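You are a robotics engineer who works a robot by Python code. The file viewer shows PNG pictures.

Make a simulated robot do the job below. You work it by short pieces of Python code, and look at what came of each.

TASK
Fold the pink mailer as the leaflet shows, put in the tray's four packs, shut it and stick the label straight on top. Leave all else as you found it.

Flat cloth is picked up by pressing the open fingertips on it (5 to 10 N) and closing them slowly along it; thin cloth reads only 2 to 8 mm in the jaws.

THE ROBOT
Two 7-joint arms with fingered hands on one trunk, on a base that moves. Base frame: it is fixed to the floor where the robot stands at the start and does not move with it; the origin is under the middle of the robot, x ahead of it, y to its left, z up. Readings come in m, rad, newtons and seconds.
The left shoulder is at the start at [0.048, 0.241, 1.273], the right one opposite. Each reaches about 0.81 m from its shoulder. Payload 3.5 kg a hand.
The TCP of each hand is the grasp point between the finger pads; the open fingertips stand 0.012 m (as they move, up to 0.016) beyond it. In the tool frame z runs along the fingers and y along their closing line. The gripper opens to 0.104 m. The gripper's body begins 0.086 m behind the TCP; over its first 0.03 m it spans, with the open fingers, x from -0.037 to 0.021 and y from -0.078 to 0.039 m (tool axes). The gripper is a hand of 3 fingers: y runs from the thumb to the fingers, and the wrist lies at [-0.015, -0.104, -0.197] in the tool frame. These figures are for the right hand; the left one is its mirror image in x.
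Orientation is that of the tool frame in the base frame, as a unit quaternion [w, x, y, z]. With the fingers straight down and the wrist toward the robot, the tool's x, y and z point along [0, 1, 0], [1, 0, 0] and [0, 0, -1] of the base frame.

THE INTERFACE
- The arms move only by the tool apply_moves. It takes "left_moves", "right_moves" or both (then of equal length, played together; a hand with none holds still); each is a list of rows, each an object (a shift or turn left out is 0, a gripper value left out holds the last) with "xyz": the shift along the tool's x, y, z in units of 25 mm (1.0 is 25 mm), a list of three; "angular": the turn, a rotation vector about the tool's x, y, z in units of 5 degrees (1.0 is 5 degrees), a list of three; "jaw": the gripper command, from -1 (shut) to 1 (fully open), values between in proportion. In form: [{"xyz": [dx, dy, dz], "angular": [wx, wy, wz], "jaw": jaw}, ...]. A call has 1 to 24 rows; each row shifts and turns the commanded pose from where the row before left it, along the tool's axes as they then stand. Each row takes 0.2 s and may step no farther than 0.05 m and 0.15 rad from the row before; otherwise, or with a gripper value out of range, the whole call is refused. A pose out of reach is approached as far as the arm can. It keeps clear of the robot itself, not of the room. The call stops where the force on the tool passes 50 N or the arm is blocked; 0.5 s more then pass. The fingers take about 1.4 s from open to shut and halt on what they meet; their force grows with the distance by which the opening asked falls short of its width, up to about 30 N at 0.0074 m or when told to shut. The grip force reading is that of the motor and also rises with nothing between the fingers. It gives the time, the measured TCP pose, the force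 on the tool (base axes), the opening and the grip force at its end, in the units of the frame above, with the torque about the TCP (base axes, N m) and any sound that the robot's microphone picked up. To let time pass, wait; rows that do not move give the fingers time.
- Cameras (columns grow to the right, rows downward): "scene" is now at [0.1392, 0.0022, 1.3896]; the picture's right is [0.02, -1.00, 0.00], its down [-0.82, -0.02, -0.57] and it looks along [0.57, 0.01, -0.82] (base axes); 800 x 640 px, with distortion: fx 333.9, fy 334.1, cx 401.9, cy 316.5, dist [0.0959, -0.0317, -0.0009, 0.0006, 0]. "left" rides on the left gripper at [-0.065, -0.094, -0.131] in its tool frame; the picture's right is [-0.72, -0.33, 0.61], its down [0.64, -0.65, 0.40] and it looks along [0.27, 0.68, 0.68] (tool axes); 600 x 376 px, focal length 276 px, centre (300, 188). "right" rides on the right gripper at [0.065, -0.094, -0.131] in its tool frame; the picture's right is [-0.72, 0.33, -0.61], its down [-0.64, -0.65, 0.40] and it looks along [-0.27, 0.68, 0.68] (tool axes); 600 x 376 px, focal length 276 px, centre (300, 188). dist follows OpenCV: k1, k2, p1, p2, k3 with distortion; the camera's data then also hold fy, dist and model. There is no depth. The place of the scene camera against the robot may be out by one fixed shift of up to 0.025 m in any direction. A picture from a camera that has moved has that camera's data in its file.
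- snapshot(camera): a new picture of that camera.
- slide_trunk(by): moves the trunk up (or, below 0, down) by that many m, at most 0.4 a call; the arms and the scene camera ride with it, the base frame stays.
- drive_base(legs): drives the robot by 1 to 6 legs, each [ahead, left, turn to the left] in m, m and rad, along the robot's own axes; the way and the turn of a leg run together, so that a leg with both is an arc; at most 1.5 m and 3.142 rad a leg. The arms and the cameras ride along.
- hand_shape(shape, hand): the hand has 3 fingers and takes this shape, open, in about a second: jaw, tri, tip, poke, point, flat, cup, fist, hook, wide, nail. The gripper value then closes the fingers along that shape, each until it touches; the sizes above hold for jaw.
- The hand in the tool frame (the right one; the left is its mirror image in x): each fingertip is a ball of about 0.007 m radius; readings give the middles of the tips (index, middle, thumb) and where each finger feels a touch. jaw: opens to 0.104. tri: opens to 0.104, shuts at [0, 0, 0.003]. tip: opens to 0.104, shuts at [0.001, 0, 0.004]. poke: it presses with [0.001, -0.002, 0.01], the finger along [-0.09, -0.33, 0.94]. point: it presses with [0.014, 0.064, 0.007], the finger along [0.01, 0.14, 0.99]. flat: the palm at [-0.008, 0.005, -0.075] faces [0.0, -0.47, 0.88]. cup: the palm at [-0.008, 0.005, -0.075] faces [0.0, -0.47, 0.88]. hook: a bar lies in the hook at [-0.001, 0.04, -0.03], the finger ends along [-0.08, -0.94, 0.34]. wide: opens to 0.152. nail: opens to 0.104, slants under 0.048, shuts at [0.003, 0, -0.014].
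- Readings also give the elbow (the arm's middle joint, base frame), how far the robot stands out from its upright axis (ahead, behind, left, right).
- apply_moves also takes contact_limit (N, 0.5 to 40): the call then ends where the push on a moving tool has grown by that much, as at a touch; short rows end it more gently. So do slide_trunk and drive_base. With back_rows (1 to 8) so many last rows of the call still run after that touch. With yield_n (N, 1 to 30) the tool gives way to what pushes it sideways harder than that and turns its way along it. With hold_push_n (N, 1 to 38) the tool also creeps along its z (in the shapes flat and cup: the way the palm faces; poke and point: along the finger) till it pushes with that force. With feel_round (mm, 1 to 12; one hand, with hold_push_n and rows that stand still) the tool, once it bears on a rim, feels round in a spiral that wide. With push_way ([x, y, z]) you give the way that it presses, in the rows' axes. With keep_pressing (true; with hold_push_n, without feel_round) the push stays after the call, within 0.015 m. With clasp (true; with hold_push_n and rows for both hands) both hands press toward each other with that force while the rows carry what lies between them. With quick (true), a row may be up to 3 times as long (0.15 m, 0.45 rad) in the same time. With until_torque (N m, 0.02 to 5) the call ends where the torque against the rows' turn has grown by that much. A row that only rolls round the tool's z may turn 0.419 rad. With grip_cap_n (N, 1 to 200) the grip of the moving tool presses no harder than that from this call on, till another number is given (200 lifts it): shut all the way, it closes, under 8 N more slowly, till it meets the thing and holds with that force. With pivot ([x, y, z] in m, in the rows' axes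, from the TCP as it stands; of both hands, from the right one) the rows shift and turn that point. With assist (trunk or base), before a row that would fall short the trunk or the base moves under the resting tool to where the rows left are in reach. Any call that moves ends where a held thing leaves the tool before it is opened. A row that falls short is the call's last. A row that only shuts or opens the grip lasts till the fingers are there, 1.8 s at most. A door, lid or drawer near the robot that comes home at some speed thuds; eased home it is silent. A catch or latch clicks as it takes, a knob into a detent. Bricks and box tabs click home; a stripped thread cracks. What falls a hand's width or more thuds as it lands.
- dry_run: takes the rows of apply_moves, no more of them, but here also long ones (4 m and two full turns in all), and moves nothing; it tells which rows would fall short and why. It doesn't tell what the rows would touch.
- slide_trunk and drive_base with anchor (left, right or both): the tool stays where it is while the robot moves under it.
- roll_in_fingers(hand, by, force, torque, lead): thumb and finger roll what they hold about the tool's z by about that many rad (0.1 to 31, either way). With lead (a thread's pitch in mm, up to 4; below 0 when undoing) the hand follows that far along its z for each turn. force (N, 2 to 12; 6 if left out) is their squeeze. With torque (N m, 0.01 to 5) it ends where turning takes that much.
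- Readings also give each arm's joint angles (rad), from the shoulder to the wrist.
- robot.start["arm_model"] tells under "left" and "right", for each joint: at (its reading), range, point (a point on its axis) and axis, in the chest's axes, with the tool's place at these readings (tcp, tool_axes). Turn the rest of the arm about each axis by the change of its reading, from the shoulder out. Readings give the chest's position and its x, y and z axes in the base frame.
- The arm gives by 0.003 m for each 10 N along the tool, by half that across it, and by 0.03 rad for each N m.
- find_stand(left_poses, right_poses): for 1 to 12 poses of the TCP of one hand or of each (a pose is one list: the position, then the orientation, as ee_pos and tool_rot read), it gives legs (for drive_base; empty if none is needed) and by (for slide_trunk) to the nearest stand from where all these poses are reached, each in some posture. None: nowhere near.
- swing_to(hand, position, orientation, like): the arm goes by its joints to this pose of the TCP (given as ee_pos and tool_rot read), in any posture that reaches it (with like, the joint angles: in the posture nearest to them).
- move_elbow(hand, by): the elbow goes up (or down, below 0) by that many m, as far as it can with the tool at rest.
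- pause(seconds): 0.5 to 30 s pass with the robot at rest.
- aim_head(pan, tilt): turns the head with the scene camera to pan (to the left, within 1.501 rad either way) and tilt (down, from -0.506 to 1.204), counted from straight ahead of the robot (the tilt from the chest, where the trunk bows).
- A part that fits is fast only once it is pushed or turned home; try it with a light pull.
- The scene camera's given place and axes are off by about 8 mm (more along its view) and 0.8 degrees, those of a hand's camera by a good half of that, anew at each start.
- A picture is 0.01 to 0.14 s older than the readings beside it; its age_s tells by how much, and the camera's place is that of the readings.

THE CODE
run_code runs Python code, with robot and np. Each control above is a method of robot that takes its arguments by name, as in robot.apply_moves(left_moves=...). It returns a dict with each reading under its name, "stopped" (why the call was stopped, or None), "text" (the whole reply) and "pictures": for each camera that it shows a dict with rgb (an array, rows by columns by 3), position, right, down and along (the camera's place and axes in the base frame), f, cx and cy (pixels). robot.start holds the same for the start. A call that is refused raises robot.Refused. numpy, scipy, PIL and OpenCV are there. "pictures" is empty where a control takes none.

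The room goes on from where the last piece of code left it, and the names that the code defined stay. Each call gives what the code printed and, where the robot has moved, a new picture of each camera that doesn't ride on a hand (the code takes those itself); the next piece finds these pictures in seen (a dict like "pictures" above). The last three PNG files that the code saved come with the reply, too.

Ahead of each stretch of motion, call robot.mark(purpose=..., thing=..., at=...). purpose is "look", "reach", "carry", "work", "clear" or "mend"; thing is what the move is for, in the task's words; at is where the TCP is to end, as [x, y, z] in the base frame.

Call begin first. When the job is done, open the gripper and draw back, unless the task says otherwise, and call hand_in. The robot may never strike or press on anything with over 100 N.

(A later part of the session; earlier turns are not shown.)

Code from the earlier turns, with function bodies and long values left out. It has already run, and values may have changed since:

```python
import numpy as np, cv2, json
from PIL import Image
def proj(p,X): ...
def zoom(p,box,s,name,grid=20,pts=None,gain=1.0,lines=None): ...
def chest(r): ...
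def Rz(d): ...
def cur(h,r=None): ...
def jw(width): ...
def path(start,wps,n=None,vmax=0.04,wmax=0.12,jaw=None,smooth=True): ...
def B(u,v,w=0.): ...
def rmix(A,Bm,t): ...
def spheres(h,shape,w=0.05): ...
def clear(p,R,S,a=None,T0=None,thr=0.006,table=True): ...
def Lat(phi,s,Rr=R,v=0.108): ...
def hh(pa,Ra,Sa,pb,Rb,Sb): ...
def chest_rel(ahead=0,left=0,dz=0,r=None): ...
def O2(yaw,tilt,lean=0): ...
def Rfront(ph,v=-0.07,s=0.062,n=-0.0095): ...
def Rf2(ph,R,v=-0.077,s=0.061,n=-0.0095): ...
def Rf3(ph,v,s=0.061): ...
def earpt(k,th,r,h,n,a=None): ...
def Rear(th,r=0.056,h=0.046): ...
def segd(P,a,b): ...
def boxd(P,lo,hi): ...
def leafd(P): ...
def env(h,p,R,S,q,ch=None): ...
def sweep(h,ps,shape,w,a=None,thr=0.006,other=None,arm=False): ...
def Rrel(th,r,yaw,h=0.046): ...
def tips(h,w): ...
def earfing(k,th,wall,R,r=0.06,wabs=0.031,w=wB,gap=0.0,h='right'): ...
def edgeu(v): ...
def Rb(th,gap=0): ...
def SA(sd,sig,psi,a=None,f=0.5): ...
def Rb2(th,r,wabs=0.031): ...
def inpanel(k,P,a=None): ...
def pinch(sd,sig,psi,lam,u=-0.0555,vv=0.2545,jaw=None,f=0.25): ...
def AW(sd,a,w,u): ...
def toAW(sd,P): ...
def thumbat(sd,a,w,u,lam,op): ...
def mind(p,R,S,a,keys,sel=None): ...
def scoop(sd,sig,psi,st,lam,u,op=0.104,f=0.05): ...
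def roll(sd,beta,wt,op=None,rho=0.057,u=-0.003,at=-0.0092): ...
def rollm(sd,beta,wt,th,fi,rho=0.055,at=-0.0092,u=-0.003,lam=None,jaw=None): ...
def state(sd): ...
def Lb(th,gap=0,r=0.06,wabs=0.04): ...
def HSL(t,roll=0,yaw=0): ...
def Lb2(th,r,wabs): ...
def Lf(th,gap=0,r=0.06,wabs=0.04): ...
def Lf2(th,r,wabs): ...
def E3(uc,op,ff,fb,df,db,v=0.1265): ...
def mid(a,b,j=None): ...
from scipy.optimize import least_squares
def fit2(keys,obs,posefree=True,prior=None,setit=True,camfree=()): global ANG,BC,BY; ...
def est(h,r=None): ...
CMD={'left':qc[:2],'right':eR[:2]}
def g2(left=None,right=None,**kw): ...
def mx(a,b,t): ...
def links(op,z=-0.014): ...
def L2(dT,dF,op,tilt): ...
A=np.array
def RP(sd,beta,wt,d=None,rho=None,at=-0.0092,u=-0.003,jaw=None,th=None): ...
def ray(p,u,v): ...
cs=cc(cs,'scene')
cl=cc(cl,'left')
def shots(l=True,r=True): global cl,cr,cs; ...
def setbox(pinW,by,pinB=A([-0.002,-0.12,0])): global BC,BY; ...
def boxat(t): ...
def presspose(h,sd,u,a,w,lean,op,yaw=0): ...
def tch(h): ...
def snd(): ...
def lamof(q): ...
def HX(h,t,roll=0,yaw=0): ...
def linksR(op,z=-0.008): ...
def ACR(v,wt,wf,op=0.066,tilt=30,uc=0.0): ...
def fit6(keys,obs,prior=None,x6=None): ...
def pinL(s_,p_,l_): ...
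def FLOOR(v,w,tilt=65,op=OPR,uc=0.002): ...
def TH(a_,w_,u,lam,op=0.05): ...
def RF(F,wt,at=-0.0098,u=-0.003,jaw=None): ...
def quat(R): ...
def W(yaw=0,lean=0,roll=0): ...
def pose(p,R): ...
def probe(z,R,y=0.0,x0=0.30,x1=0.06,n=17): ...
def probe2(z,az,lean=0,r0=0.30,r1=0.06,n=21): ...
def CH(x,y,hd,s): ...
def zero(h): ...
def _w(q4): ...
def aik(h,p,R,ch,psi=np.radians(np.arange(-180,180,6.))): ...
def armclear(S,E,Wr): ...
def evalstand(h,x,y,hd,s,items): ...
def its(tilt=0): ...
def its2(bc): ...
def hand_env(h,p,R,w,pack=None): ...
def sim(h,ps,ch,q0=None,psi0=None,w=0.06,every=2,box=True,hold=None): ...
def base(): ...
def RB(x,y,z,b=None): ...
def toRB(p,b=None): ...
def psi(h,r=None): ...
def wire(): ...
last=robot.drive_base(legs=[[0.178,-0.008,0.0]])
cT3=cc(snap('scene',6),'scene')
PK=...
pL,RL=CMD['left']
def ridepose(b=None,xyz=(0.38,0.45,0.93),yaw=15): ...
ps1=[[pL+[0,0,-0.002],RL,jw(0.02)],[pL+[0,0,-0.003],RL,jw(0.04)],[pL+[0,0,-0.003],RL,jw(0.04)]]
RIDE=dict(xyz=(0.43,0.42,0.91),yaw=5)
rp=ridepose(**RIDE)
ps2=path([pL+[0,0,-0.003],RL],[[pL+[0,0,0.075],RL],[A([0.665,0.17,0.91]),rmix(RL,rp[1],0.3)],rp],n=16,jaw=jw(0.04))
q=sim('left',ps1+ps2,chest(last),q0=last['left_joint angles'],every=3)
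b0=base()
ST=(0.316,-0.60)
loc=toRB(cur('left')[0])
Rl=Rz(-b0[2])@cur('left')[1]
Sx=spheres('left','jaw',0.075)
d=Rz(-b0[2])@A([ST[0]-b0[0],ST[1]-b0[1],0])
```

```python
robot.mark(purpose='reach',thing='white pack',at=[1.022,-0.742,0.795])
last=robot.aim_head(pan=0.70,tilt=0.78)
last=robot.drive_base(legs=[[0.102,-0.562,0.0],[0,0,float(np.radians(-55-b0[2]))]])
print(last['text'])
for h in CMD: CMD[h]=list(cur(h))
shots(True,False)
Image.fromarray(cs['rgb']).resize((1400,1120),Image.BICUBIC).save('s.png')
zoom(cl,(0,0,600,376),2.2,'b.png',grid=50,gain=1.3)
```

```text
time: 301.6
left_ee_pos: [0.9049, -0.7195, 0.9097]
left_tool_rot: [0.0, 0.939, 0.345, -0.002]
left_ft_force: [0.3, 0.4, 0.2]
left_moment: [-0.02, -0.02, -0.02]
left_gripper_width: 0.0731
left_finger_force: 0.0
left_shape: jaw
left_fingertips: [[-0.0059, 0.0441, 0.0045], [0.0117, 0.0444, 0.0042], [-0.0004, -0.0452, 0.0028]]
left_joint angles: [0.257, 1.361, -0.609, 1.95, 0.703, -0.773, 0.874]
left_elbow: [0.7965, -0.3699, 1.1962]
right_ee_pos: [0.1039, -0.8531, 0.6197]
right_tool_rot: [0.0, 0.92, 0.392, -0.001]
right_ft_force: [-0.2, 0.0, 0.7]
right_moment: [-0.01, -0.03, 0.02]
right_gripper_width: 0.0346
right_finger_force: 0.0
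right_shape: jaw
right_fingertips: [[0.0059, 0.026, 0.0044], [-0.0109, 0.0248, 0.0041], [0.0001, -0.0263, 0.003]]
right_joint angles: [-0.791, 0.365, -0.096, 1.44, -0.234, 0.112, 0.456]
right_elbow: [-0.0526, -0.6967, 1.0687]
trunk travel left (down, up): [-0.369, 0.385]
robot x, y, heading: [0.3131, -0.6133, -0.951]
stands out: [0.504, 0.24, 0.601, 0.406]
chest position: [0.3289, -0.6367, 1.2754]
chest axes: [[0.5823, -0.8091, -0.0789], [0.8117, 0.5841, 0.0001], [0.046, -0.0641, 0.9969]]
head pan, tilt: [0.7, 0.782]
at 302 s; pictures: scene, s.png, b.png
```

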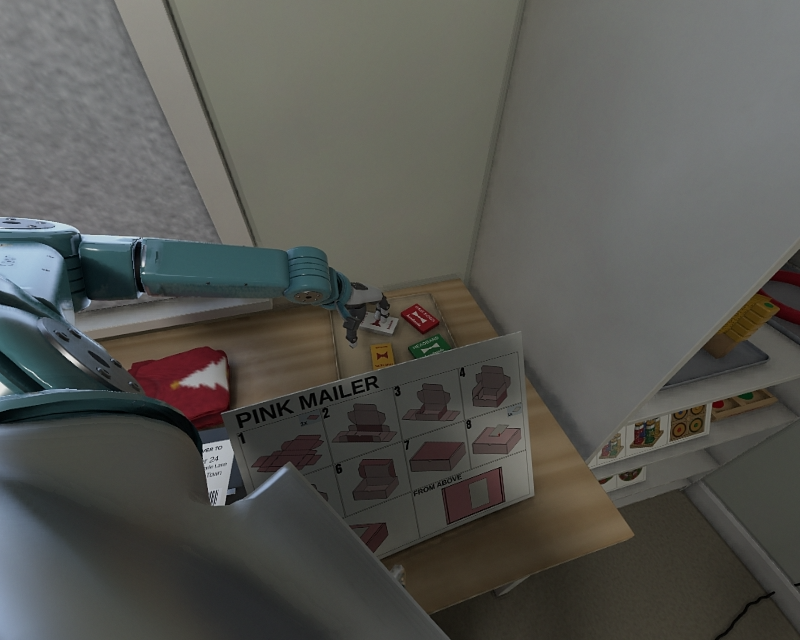

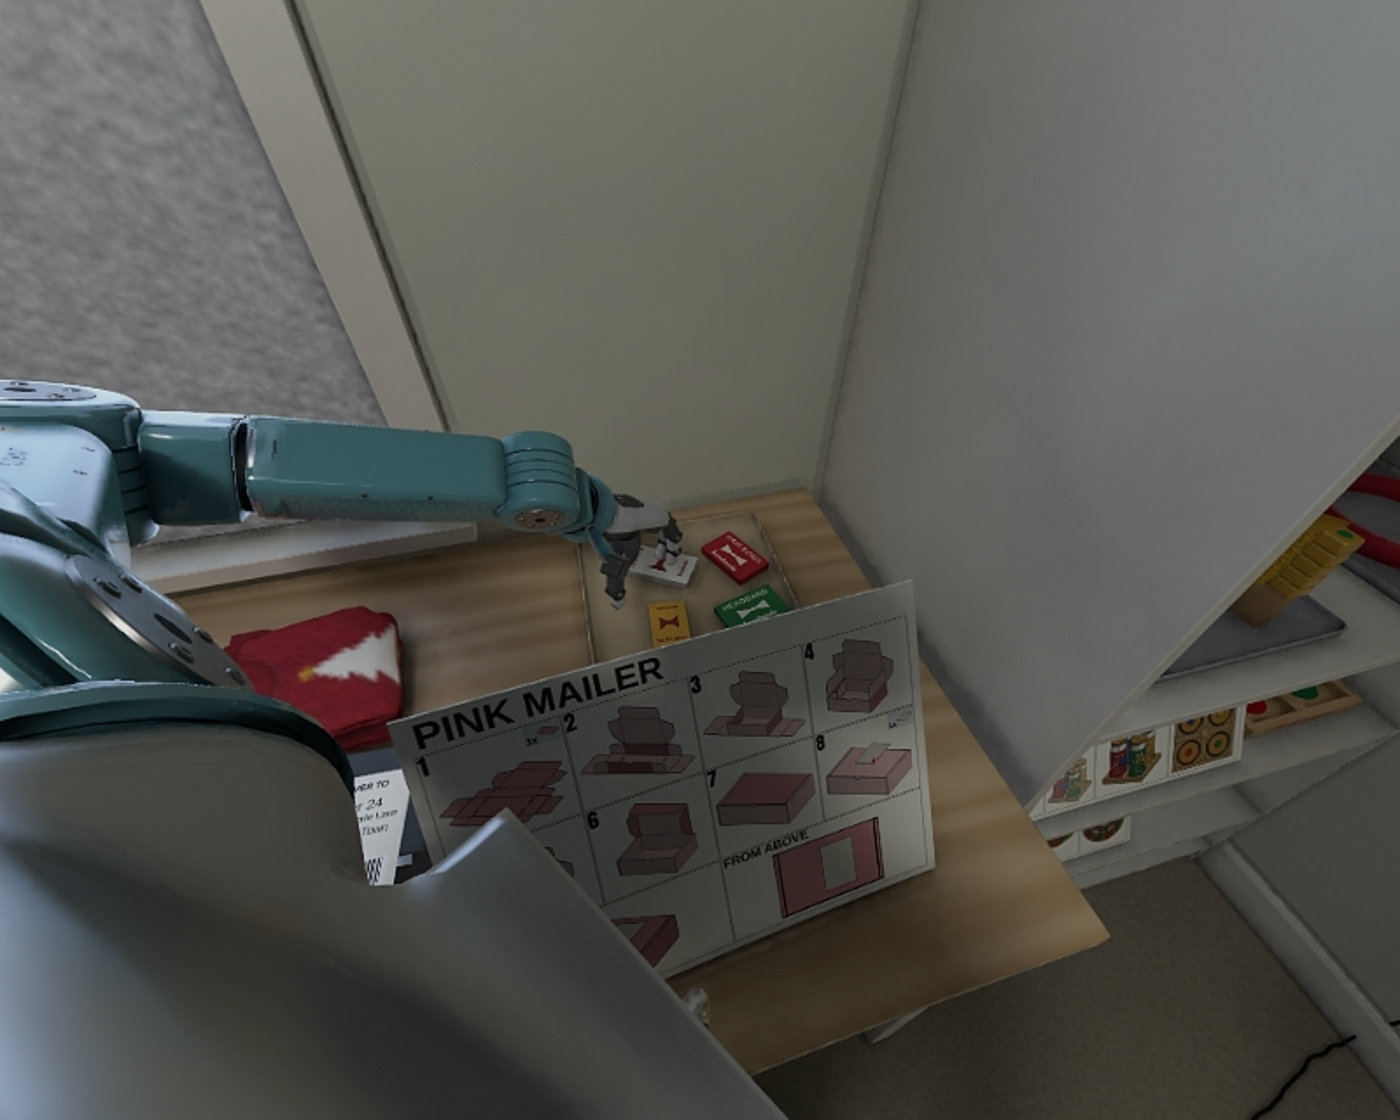

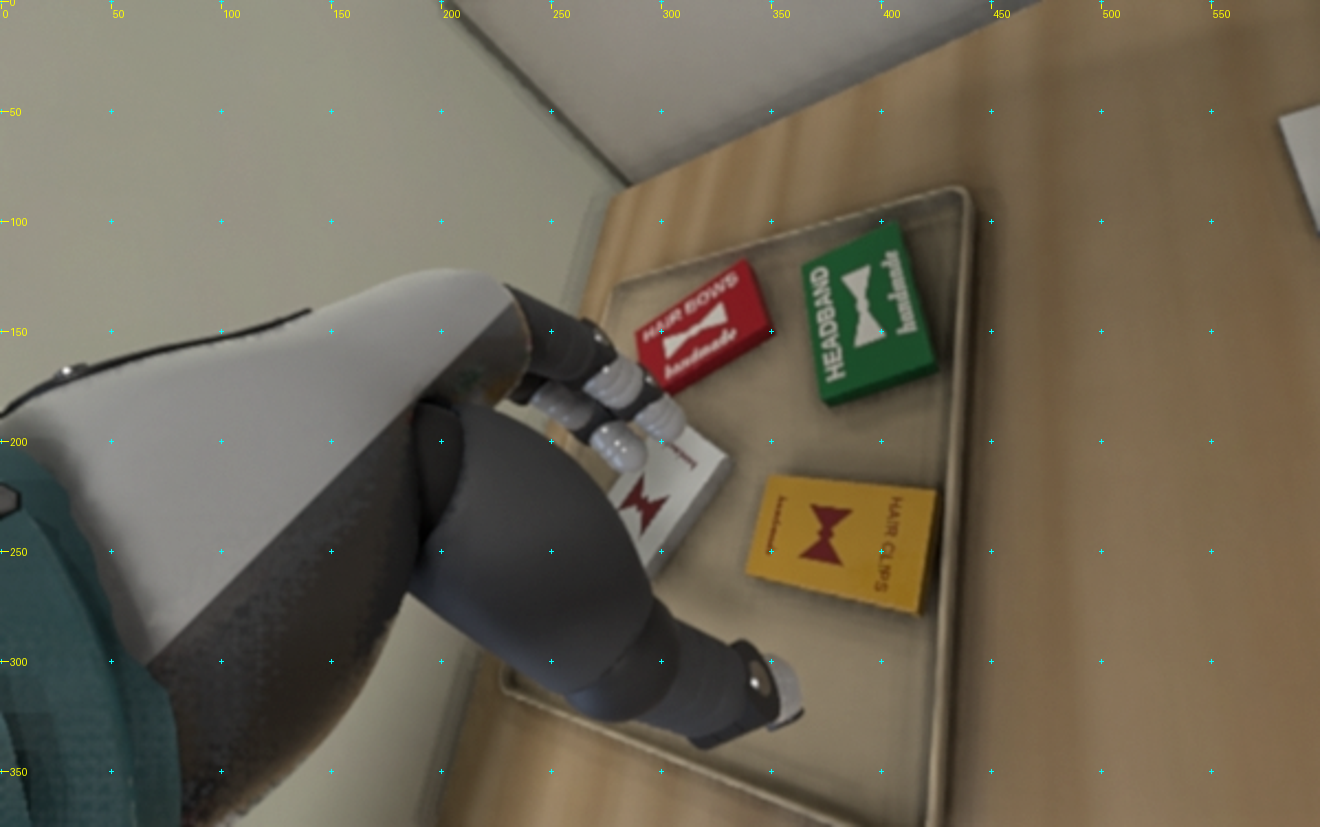

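```python
cP1,cP1l=cs,cl
zoom(cs,(325,280,475,385),8,'a.png',grid=10,gain=1.5)
zoom(cl,(260,80,460,300),5,'b.png',grid=10,gain=1.4)
zoom(cs,(370,545,430,600),10,'c.png',grid=10,gain=1.5)
def inchest(c,r):
    cp,cR=r; q=dict(c); q['position']=cR.T@(A(c['position'])-cp)
    for k in('right','down','along'): q[k]=cR.T@A(c[k])
    return q
```

```text
at 302 s; pictures: a.png, b.png, c.png
```

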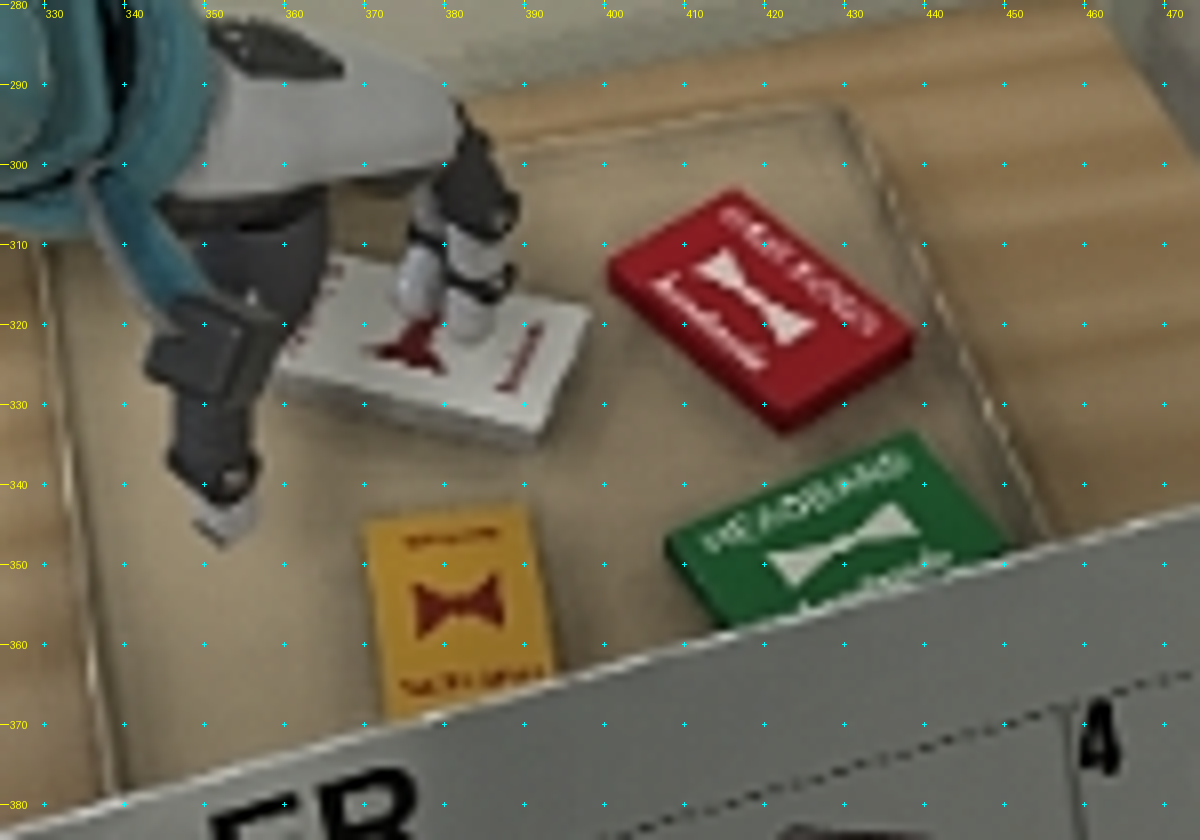

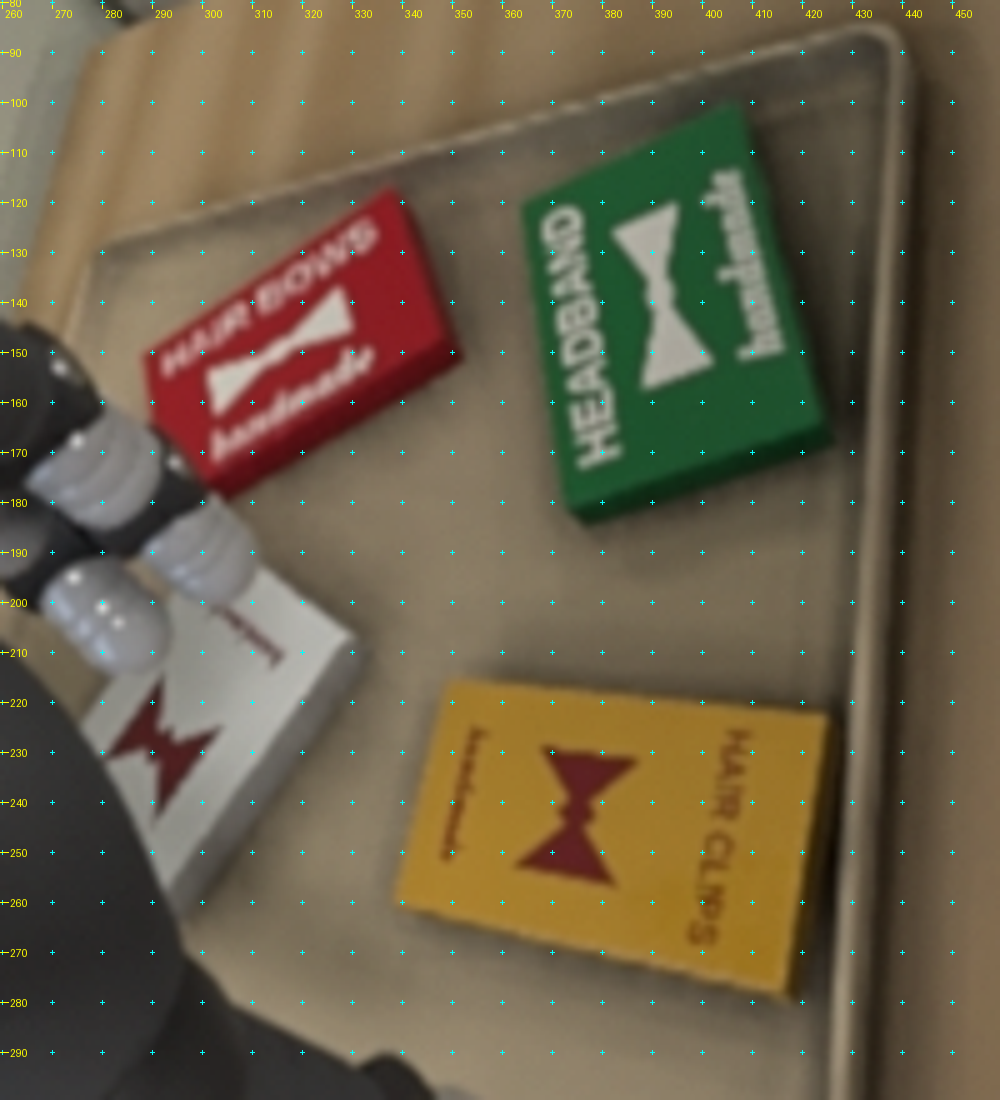

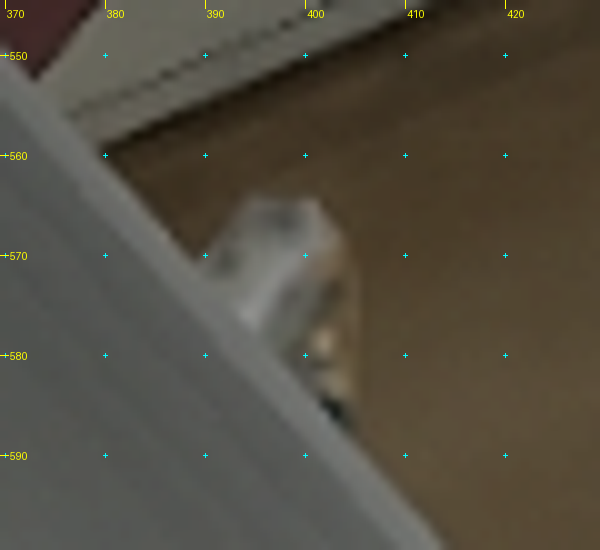

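```python
def rect(x):
    cx,cy,yw,L,Wd,z=x; M=Rz(yw)   # yaw = short axis (tool y); corners: FL,FR,NR,NL
    return A([A([cx,cy,z])+M@A([a*Wd/2,b*L/2,0]) for a,b in((1,1),(1,-1),(-1,-1),(-1,1))])
def fitrect(x0,obs,zp=None):
    def f(x):
        C=rect(x); o=[]
        for cam,i,px,py in obs: o+=list((proj(cam,C[i])[0]-[px,py])*(1.0 if cam['f']<300 else 0.6))
        if zp: o.append((x[5]-zp[0])/zp[1])
        return A(o)
    s=least_squares(f,x0,x_scale=[.01,.01,5,.01,.01,.01]); print(s.x.round(4),s.fun.round(1)); return s.x
PR={}
PR['red']=fitrect([1.008,-0.857,-65,0.083,0.058,0.805],[(cP1,0,416.5,303.2),(cP1,1,438.5,321.5),(cP1,2,422.5,331),(cP1,3,400.3,312.3),(cP1l,0,288,150),(cP1l,1,338.3,116.8),(cP1l,2,349.5,144.5),(cT3,0,433,288.3),(cT3,1,455.5,293.3),(cT3,2,450.5,300),(cT3,3,427.5,295)])
PR['green']=fitrect([0.9,-0.85,16,0.09,0.058,0.805],[(cP1,0,407.5,346.5),(cP1,1,438.3,333.3),(cP1l,0,373,180),(cP1l,1,364,120),(cP1l,2,406.5,99),(cP1l,3,424.5,162)])
PR['yellow']=fitrect([0.905,-0.737,-92,0.078,0.051,0.80],[(cP1,3,369.7,344.5),(cP1,0,390.3,342.5),(cP1l,0,349,215.3),(cP1l,1,425.3,222.5),(cP1l,2,416.5,278.5),(cP1l,3,338.5,260.5),(cT3,3,423.7,318.3),(cT3,0,436.5,313)])
PR['white']=fitrect([1.022,-0.742,-32,0.105,0.057,0.80],[(cP1,1,398.3,318.5),(cP1,2,392,333),(cP1l,2,330.5,207),(cT3,0,398.5,300.7),(cT3,1,429.5,299),(cT3,2,432.5,307.5),(cT3,3,401,310)])
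def prism(x,zb):
    C=rect(x); D=C.copy(); D[:,2]=zb
    return [list(C)+[C[0]],list(D)+[D[0]]]
zoom(cl,(260,80,460,300),5,'b.png',grid=0,gain=1.4,lines=sum([prism(x,0.784) for x in PR.values()],[]))
```

```text
[  1.0177  -0.8686 -63.7545   0.088    0.054    0.7988] [-0.4  0.2  0.1 -0.1  0.5  0.1  0.3  0.1  0.1  0.5  0.2 -0.6 -0.7  0.5  0.3 -0.2  0.6  0.   0.8  0.4  0.5 -0.1]
[ 0.915  -0.8635 15.8814  0.0861  0.0531  0.7975] [ 0.5 -0.2 -0.3 -0.   0.3 -0.1 -0.5 -0.2  0.2  0.1 -0.1  0.2]
[  0.9179  -0.749  -94.6728   0.0803   0.0504   0.7902] [ 0.4  0.3  0.3  0.1  0.  -0.1 -0.2  0.   0.1  0.1 -0.1  0.1  0.1 -0.4 -0.4 -0.2]
[  1.0311  -0.7522 -30.5859   0.1106   0.0563   0.7957] [ 0.1  0.  -0.1  0.5 -0.2 -0.   0.1  0.1 -0.  -0.2  0.3  0.  -0.  -0. ]
at 302 s; pictures: b.png
```

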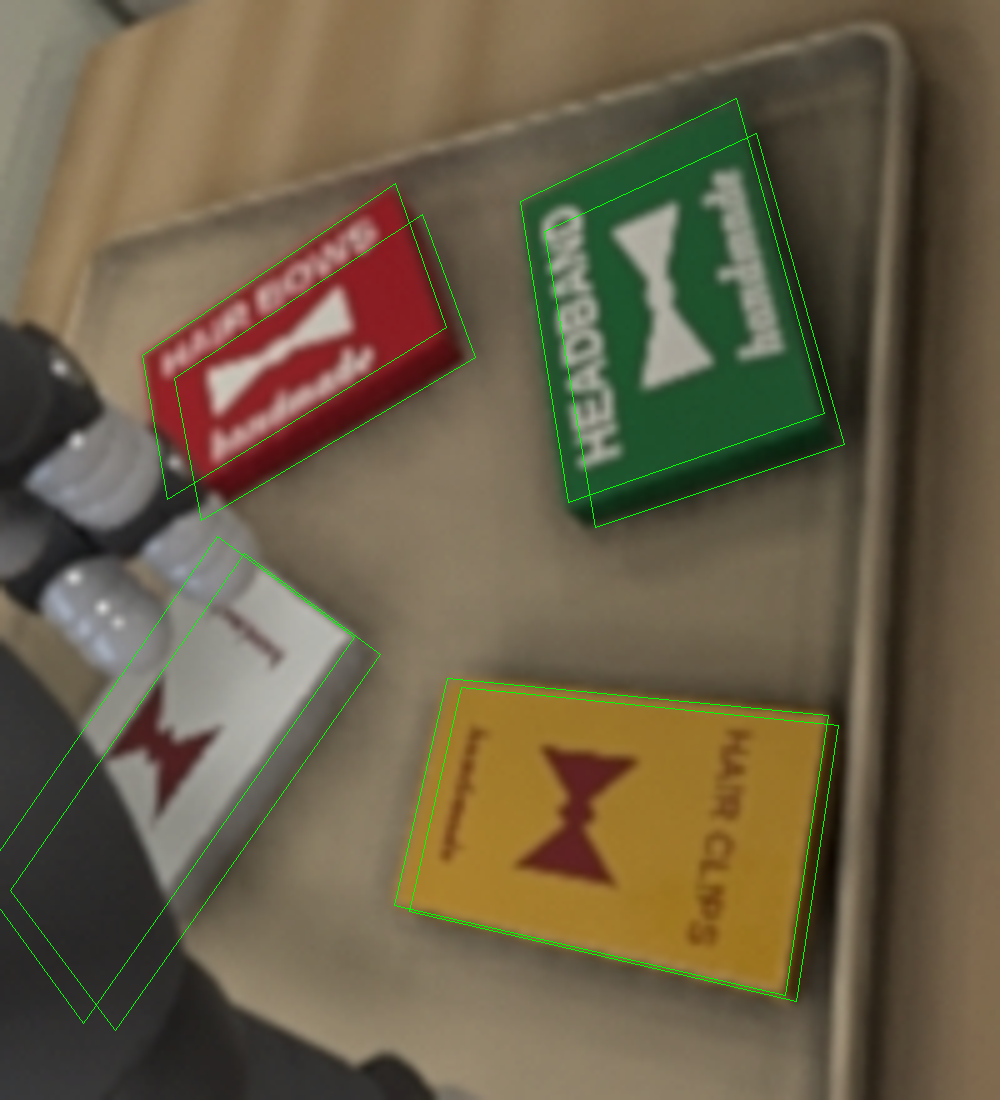

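```python
def f3(p): return [round(float(x),4) for x in p]
x=PR['white']; gp=A([x[0],x[1],0.795]); gR=W(x[2])
ps=path(CMD['left'],[[gp+[-0.025,0.008,0.07],rmix(CMD['left'][1],gR,0.85)],[gp+[0,0,0.028],gR]],n=8,jaw=jw(0.08))
q=sim('left',ps+[[gp,gR,None]],chest(last),q0=last['left_joint angles'],every=2,box=False)
robot.mark(purpose='reach',thing='white pack',at=f3(gp))
g2(left=ps); print(psi('left'),last['left_elbow'])
shots(True,False); cP2l=cl
zoom(cl,(150,60,550,376),3,'b.png',grid=20,gain=1.4,lines=sum([prism(x,0.784)[:1] for x in PR.values()],[]))
```

```text
0 [ 0.92 -0.72  0.91] d0.38 psi90 [ 0.26  1.32 -0.58  1.9   0.71 -0.79  0.85] j0.05 el [ 0.79 -0.38  1.19] arm124  
2 [ 0.96 -0.73  0.89] d0.42 psi83 [ 0.35  1.18 -0.59  1.71  0.7  -0.84  0.8 ] j0.10 el [ 0.79 -0.4   1.16] arm111  
4 [ 1.   -0.74  0.87] d0.47 psi77 [ 0.48  1.06 -0.63  1.49  0.67 -0.85  0.77] j0.11 el [ 0.79 -0.43  1.13] arm86  
6 [ 1.03 -0.75  0.83] d0.51 psi72 [ 0.56  0.93 -0.66  1.25  0.64 -0.78  0.71] j0.13 el [ 0.79 -0.47  1.11] arm62  
8 [ 1.03 -0.75  0.8 ] d0.53 psi70 [ 0.58  0.84 -0.69  1.06  0.62 -0.68  0.67] j0.11 el [ 0.78 -0.49  1.1 ] arm44  
t 303.6 stopped: None
left [ 1.0315 -0.7502  0.8229] [-0.002, 0.868, 0.496, -0.002] F [0.0, -1.0, 0.0] M [0.01, 0.0, 0.0] w 0.0787 gf 0.1 q [0.571, 0.888, -0.651, 1.171, 0.635, -0.768, 0.675]
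  * left joints allow a turn about the tool's z of [0.349, -1.396]
(70, 0.515) [0.7861, -0.4748, 1.1045]
at 304 s; pictures: scene, b.png
```

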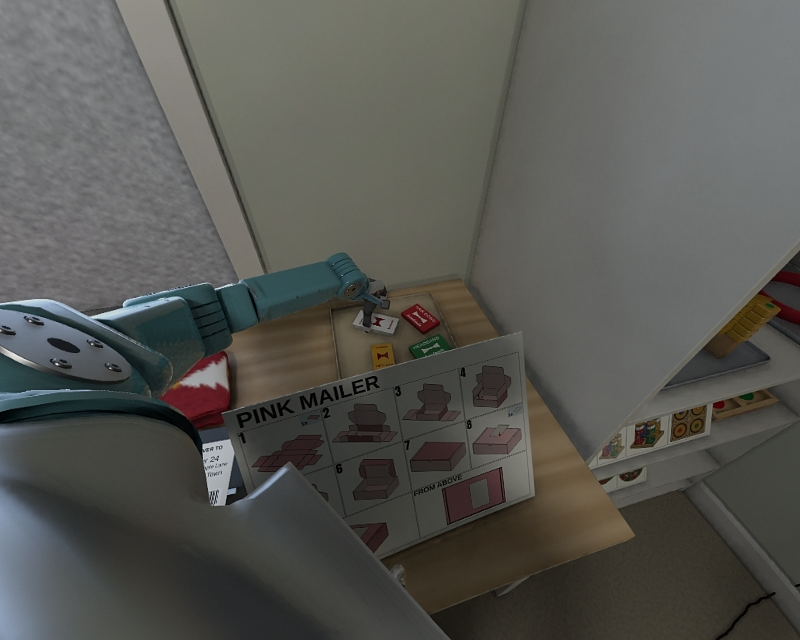

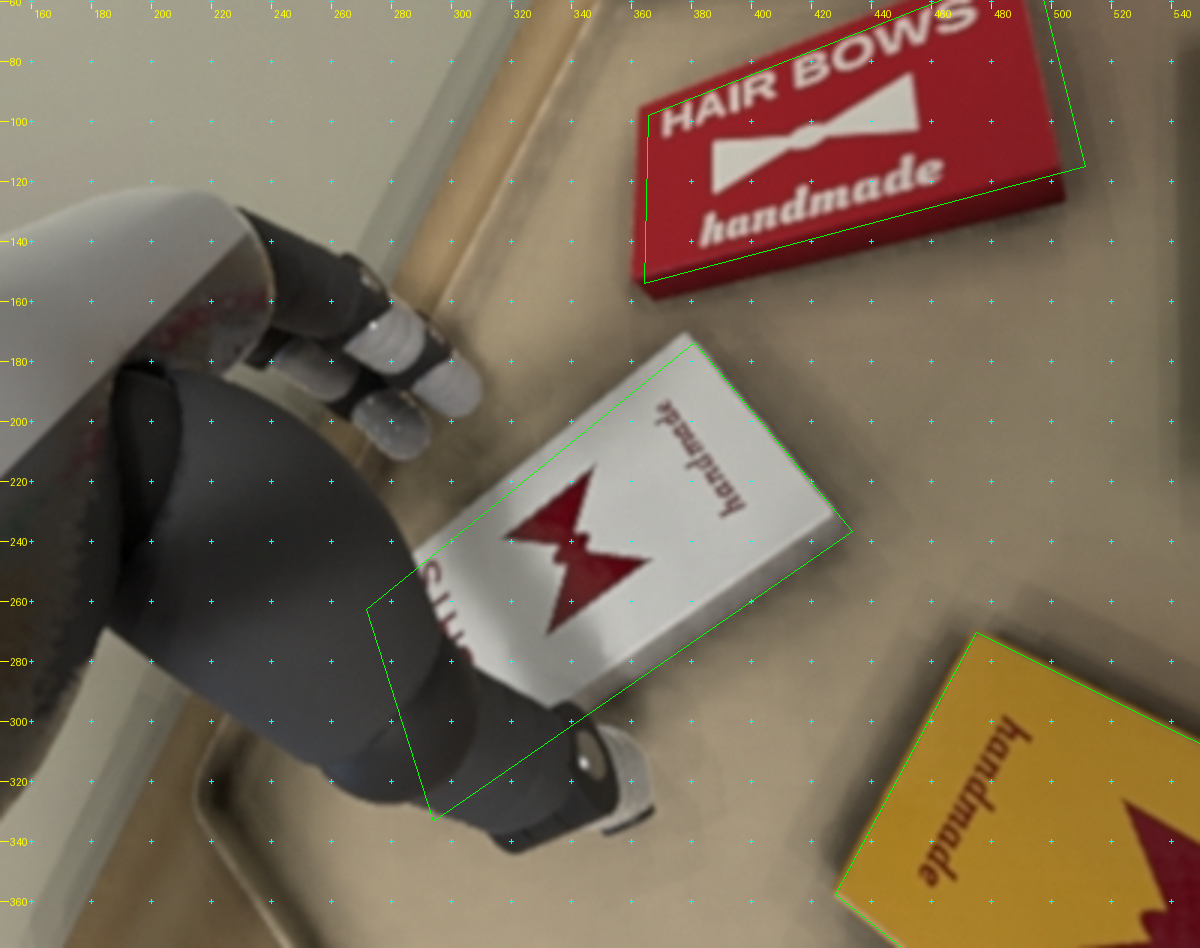

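```python
OB={'red':[(cP1,0,416.5,303.2),(cP1,1,438.5,321.5),(cP1,2,422.5,331),(cP1,3,400.3,312.3),(cP1l,0,288,150),(cP1l,1,338.3,116.8),(cP1l,2,349.5,144.5),(cP2l,3,360,152),(cP2l,2,503,115),(cP2l,0,362.5,95)],
'white':[(cP1,1,398.3,318.5),(cP1,2,392,333),(cP1l,2,330.5,207),(cT3,0,398.5,300.7),(cT3,1,429.5,299),(cT3,2,432.5,307.5),(cT3,3,401,310),(cP2l,1,378,170.5),(cP2l,2,427.5,231)],
'yellow':[(cP1,3,369.7,344.5),(cP1,0,390.3,342.5),(cP1l,0,349,215.3),(cP1l,1,425.3,222.5),(cP1l,2,416.5,278.5),(cP1l,3,338.5,260.5),(cP2l,0,475,270),(cP2l,3,428,357)]}
for k in OB: PR[k]=fitrect(PR[k],OB[k])
C=rect(PR['red'])
for i,px in((2,(504.5,126.5)),(3,(368,159.5))):
    zs=np.arange(0.775,0.8,0.0005); e=[np.linalg.norm(proj(cP2l,[[*C[i][:2],z]])[0]-px) for z in zs]; print(zs[np.argmin(e)],min(e))
zoom(cl,(150,60,550,376),3,'b.png',grid=0,gain=1.4,lines=sum([prism(x,0.784) for x in PR.values()],[]))
```

```text
[  1.026   -0.8744 -64.8104   0.0922   0.0567   0.7913] [ 0.4 -0.3  1.1 -0.1  1.   0.1  0.7 -0.5 -0.8 -0.2  0.1 -1.  -1.4  1.1  0.2 -0.3  0.3  0.1  0.4  1. ]
[  1.039   -0.7574 -31.1095   0.1083   0.0583   0.7873] [ 0.6 -0.1  0.3  0.5 -1.  -0.1  0.1  0.3 -0.5  0.2 -0.3  0.5 -0.1  0.3  0.1 -0.   0.3  0.1]
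[  0.918   -0.7491 -94.7421   0.0804   0.0503   0.79  ] [ 0.5  0.3  0.3  0.1  0.1 -0.1 -0.1  0.1  0.1 -0.  -0.1 -0.1 -0.   0.  -0.1  0.1]
0.7789999999999996 0.8425072520403096
0.7774999999999997 0.2651339219245574
at 304 s; pictures: b.png
```

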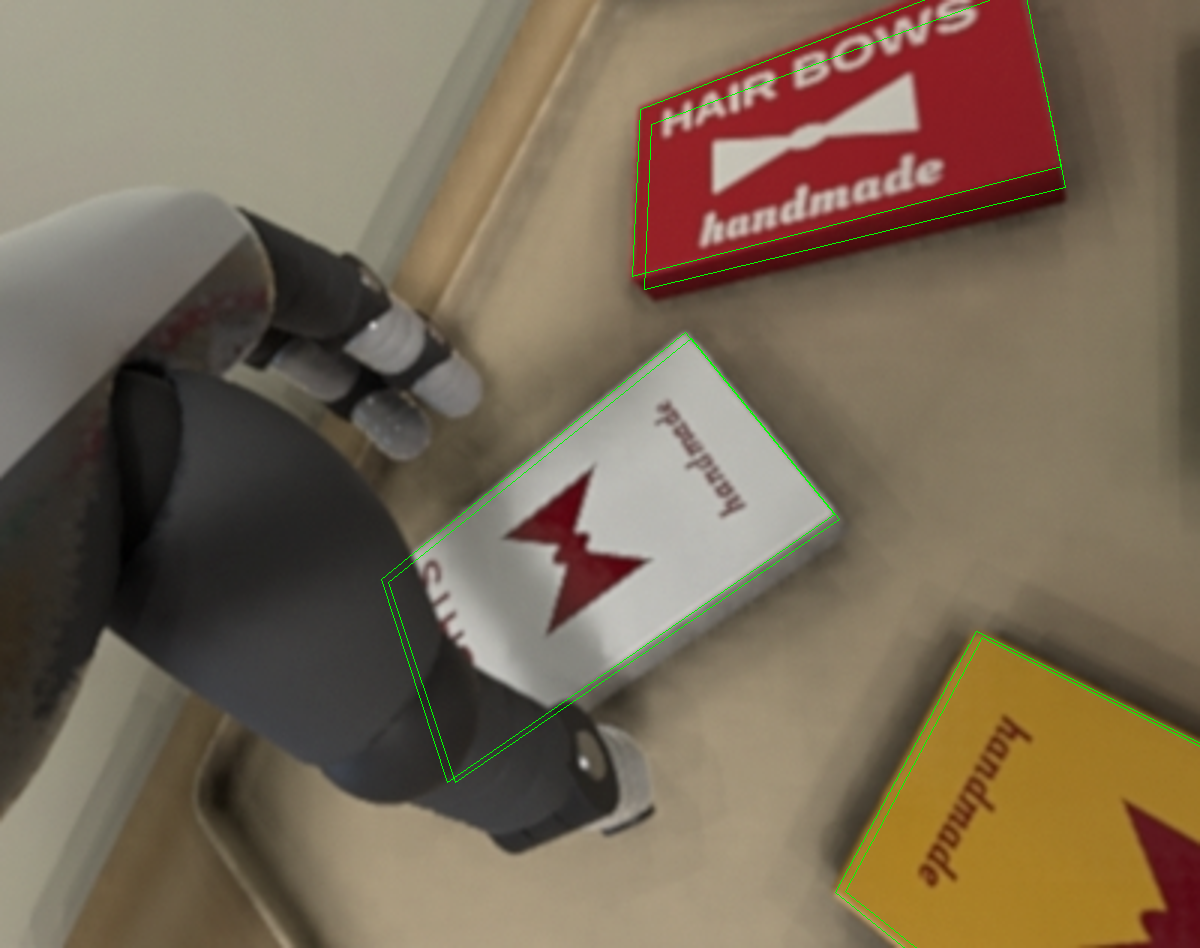

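```python
gp=A([1.034,-0.754,0.789]); gR=W(-31)
ps=path(CMD['left'],[[gp+[0,0,0.015],gR],[gp,gR]],n=5,smooth=False)
g2(left=ps,contact_limit=2.5)
shots(True,False)
zoom(cl,(150,60,550,376),3,'b.png',grid=20,gain=1.4)
```

```text
t 305.5 stopped: stopped in row 5 (left hand): the force on the tool changed by as much as was asked; the commanded pose now lies on the row's line, as far along as the tool got
left [ 1.0339 -0.7527  0.7966] [-0.001, 0.87, 0.493, 0.0] F [-0.2, -0.3, 0.6] M [0.0, -0.02, 0.0] w 0.079 gf 0.0 q [0.583, 0.827, -0.663, 1.049, 0.635, -0.686, 0.62]
  * left_touch [None, [0.0081, 0.0482, 0.0118], None]
  * left joints allow a turn about the tool's z of [0.175, -1.222]
  * stopped in row 5 (left hand) the force on the tool changed by as much as was asked; the commanded pose now lies on the row's line, as far along as the tool got
at 306 s; pictures: scene, b.png
```

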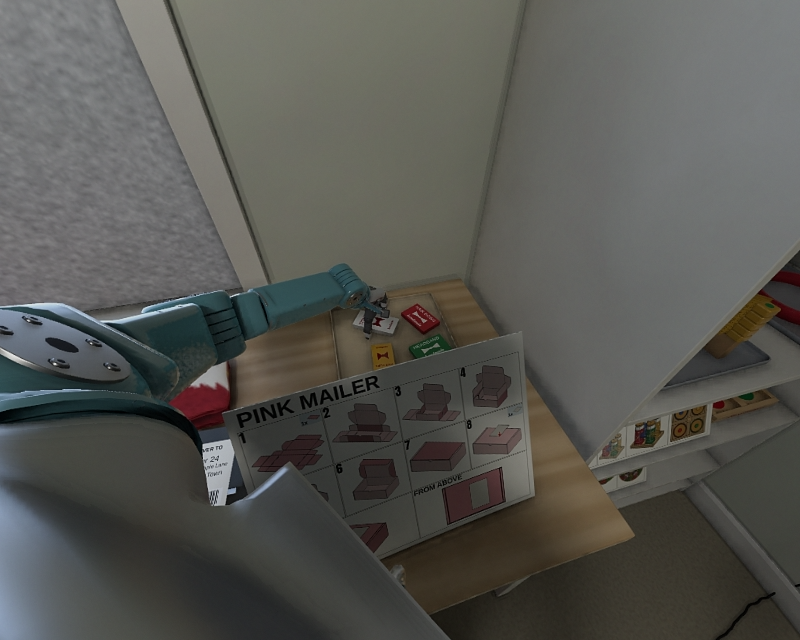

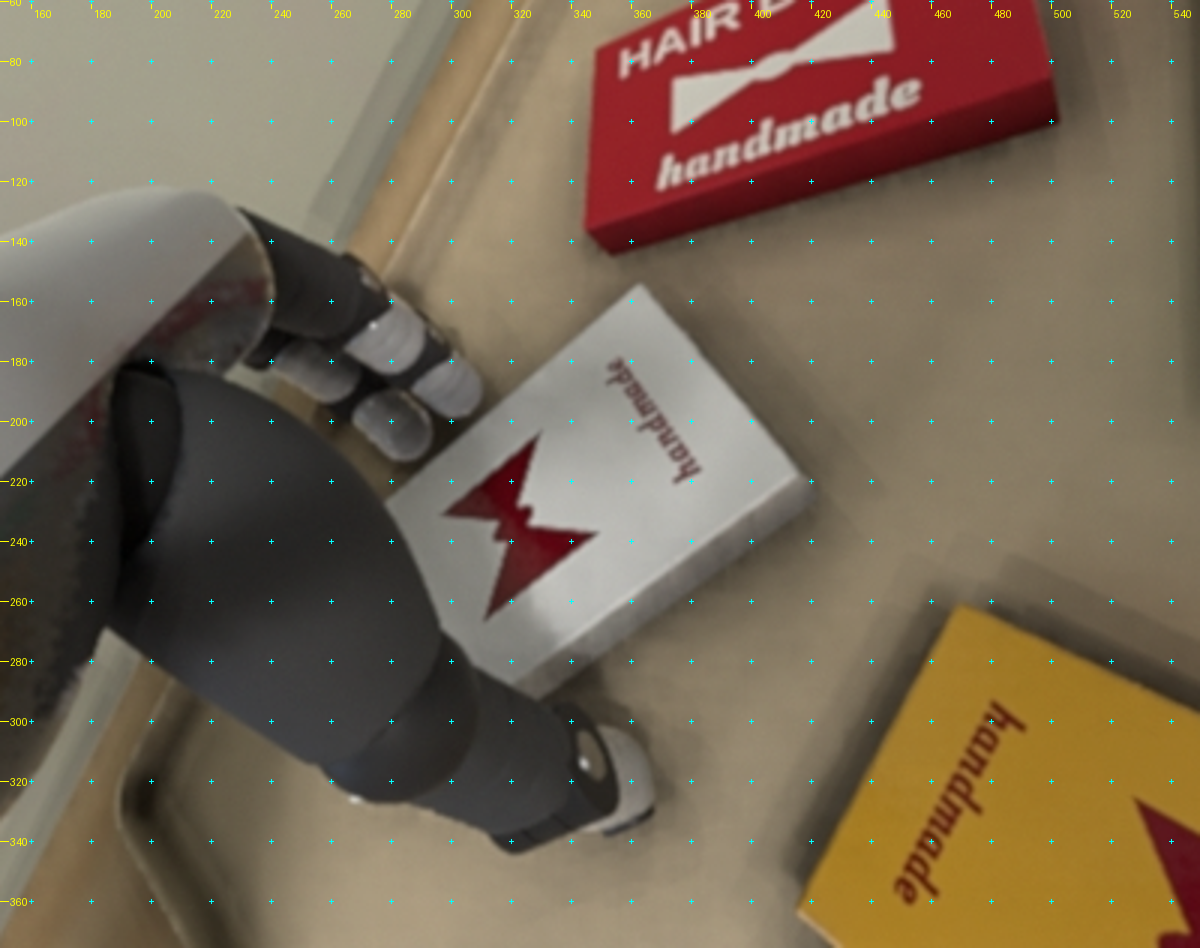

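```python
p,R=cur('left'); p=p+[0,0,0.0005]; CMD['left']=list(cur('left'))
g2(left=[[p,R,jw(0.04)]],grip_cap_n=10)
print(last['left_fingertips'])
def lift_to_ride(jaw,yaw=5,n=10,xyz=(0.43,0.42,0.91)):
    p,R=CMD['left']; rp=ridepose(xyz=xyz,yaw=yaw)
    ps=path([p,R],[[p+[0,0,0.035],R],[p+(rp[0]-p)*A([0.35,0.35,0.8]),rmix(R,rp[1],0.3)],rp],n=n,jaw=jaw)
    return ps
if 0.045<last['left_gripper_width']<0.065 and last['left_finger_force']>6:
    ps=lift_to_ride(jw(0.04)); sim('left',ps,chest(last),q0=last['left_joint angles'],every=3,box=False)
    robot.mark(purpose='carry',thing='white pack',at=f3(B(0,0.025,0.014)))
    g2(left=ps); print(psi('left'))
shots(True,False)
zoom(cl,(150,60,550,376),3,'b.png',grid=20,gain=1.4)
```

```text
t 306.7 stopped: None
left [ 1.034  -0.7531  0.7965] [-0.002, 0.871, 0.491, -0.002] F [0.0, 0.2, 0.1] M [-0.01, 0.01, 0.03] w 0.0519 gf 9.9 q [0.585, 0.826, -0.663, 1.049, 0.637, -0.688, 0.618]
  * left_touch [[-0.0062, 0.027, 0.004], [0.0107, 0.0262, 0.0034], [0.0001, -0.0301, 0.0032]]
  * left joints allow a turn about the tool's z of [0.175, -1.222]
[[-0.0058, 0.0322, 0.004], [0.01, 0.0321, 0.003], [0.0, -0.0346, 0.0029]]
0 [ 1.03 -0.75  0.81] d0.53 psi69 [ 0.58  0.85 -0.66  1.1   0.63 -0.72  0.64] j0.05 el [ 0.78 -0.49  1.1 ] arm47  
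3 [ 1.01 -0.75  0.86] d0.48 psi74 [ 0.5   1.02 -0.61  1.43  0.67 -0.86  0.72] j0.12 el [ 0.79 -0.44  1.12] arm77  
6 [ 0.96 -0.73  0.9 ] d0.42 psi83 [ 0.36  1.2  -0.59  1.74  0.71 -0.86  0.8 ] j0.10 el [ 0.79 -0.4   1.16] arm115  
9 [ 0.9  -0.72  0.91] d0.37 psi92 [ 0.22  1.35 -0.56  1.95  0.7  -0.79  0.87] j0.04 el [ 0.79 -0.37  1.2 ] arm122 leaf66 
t 309.7 stopped: None
left [ 0.9051 -0.7195  0.9087] [-0.001, 0.938, 0.348, 0.002] F [0.0, 0.1, -1.3] M [0.01, 0.0, -0.01] w 0.0497 gf 10.2 q [0.218, 1.337, -0.553, 1.951, 0.693, -0.801, 0.86]
  * left_touch [[-0.0066, 0.0253, 0.0043], [0.0113, 0.0255, 0.0026], [0.0003, -0.0292, 0.0036]]
  * left joints allow a turn about the tool's z of [0.349, -2.443]
(90, 0.374)
at 310 s; pictures: scene, b.png
```

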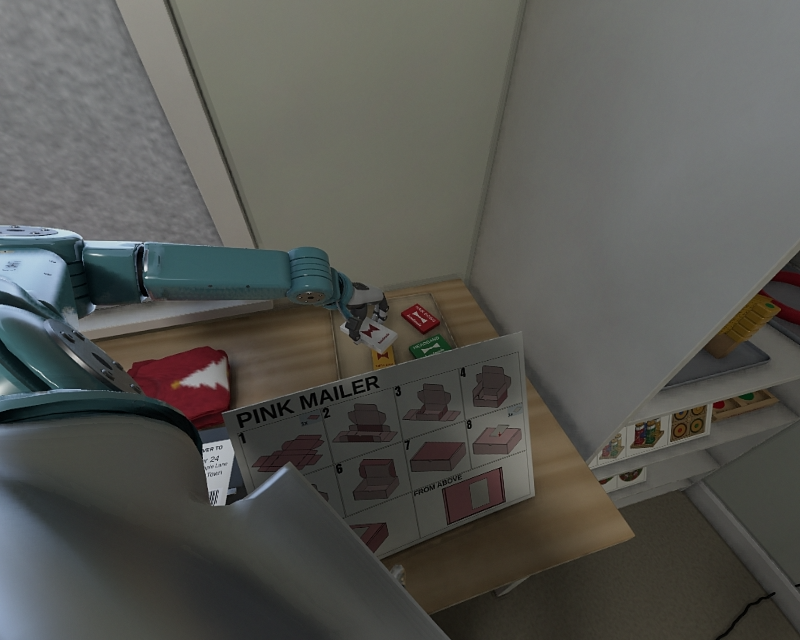

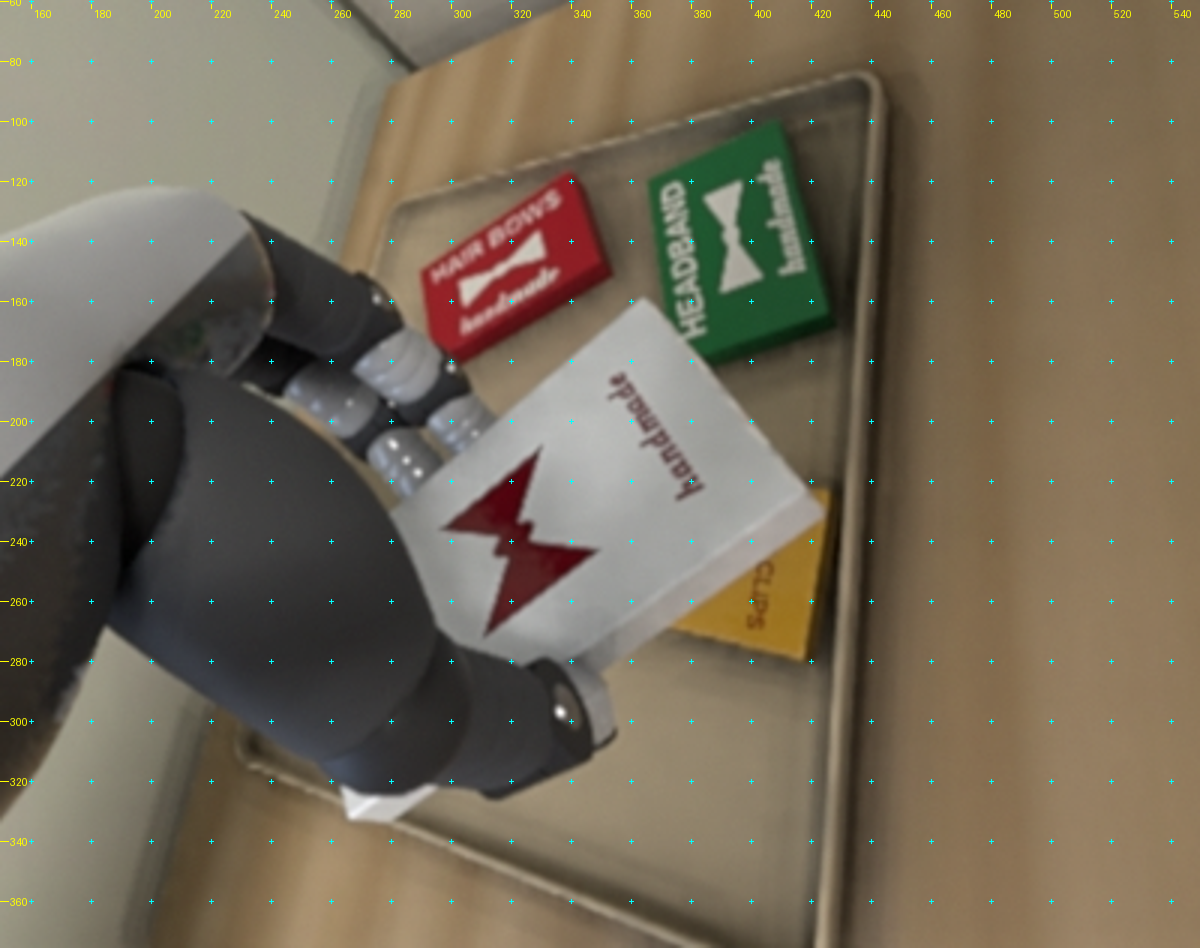

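```python
def turn_to(hd,ahead=0.0,left=0.0):
    global last
    last=robot.drive_base(legs=[[ahead,left,float(np.radians(hd-base()[2]))]])
    print('t',last['time'],'stopped',last['stopped'],np.round(base(),3),last['left_ee_pos'],last['left_gripper_width'],last.get('heard'))
    for h in CMD: CMD[h]=list(cur(h))
turn_to(4.0)
shots(True,False)
zoom(cl,(0,0,600,376),2.2,'b.png',grid=50,gain=1.3,lines=wire())
zoom(cs,(200,200,560,480),3.4,'a.png',lines=wire(),gain=1.3)
```

```text
t 312.8 stopped None [ 0.31  -0.611  4.87 ] [0.7098, -0.1604, 0.9079] 0.0497 None
at 313 s; pictures: scene, b.png, a.png
```

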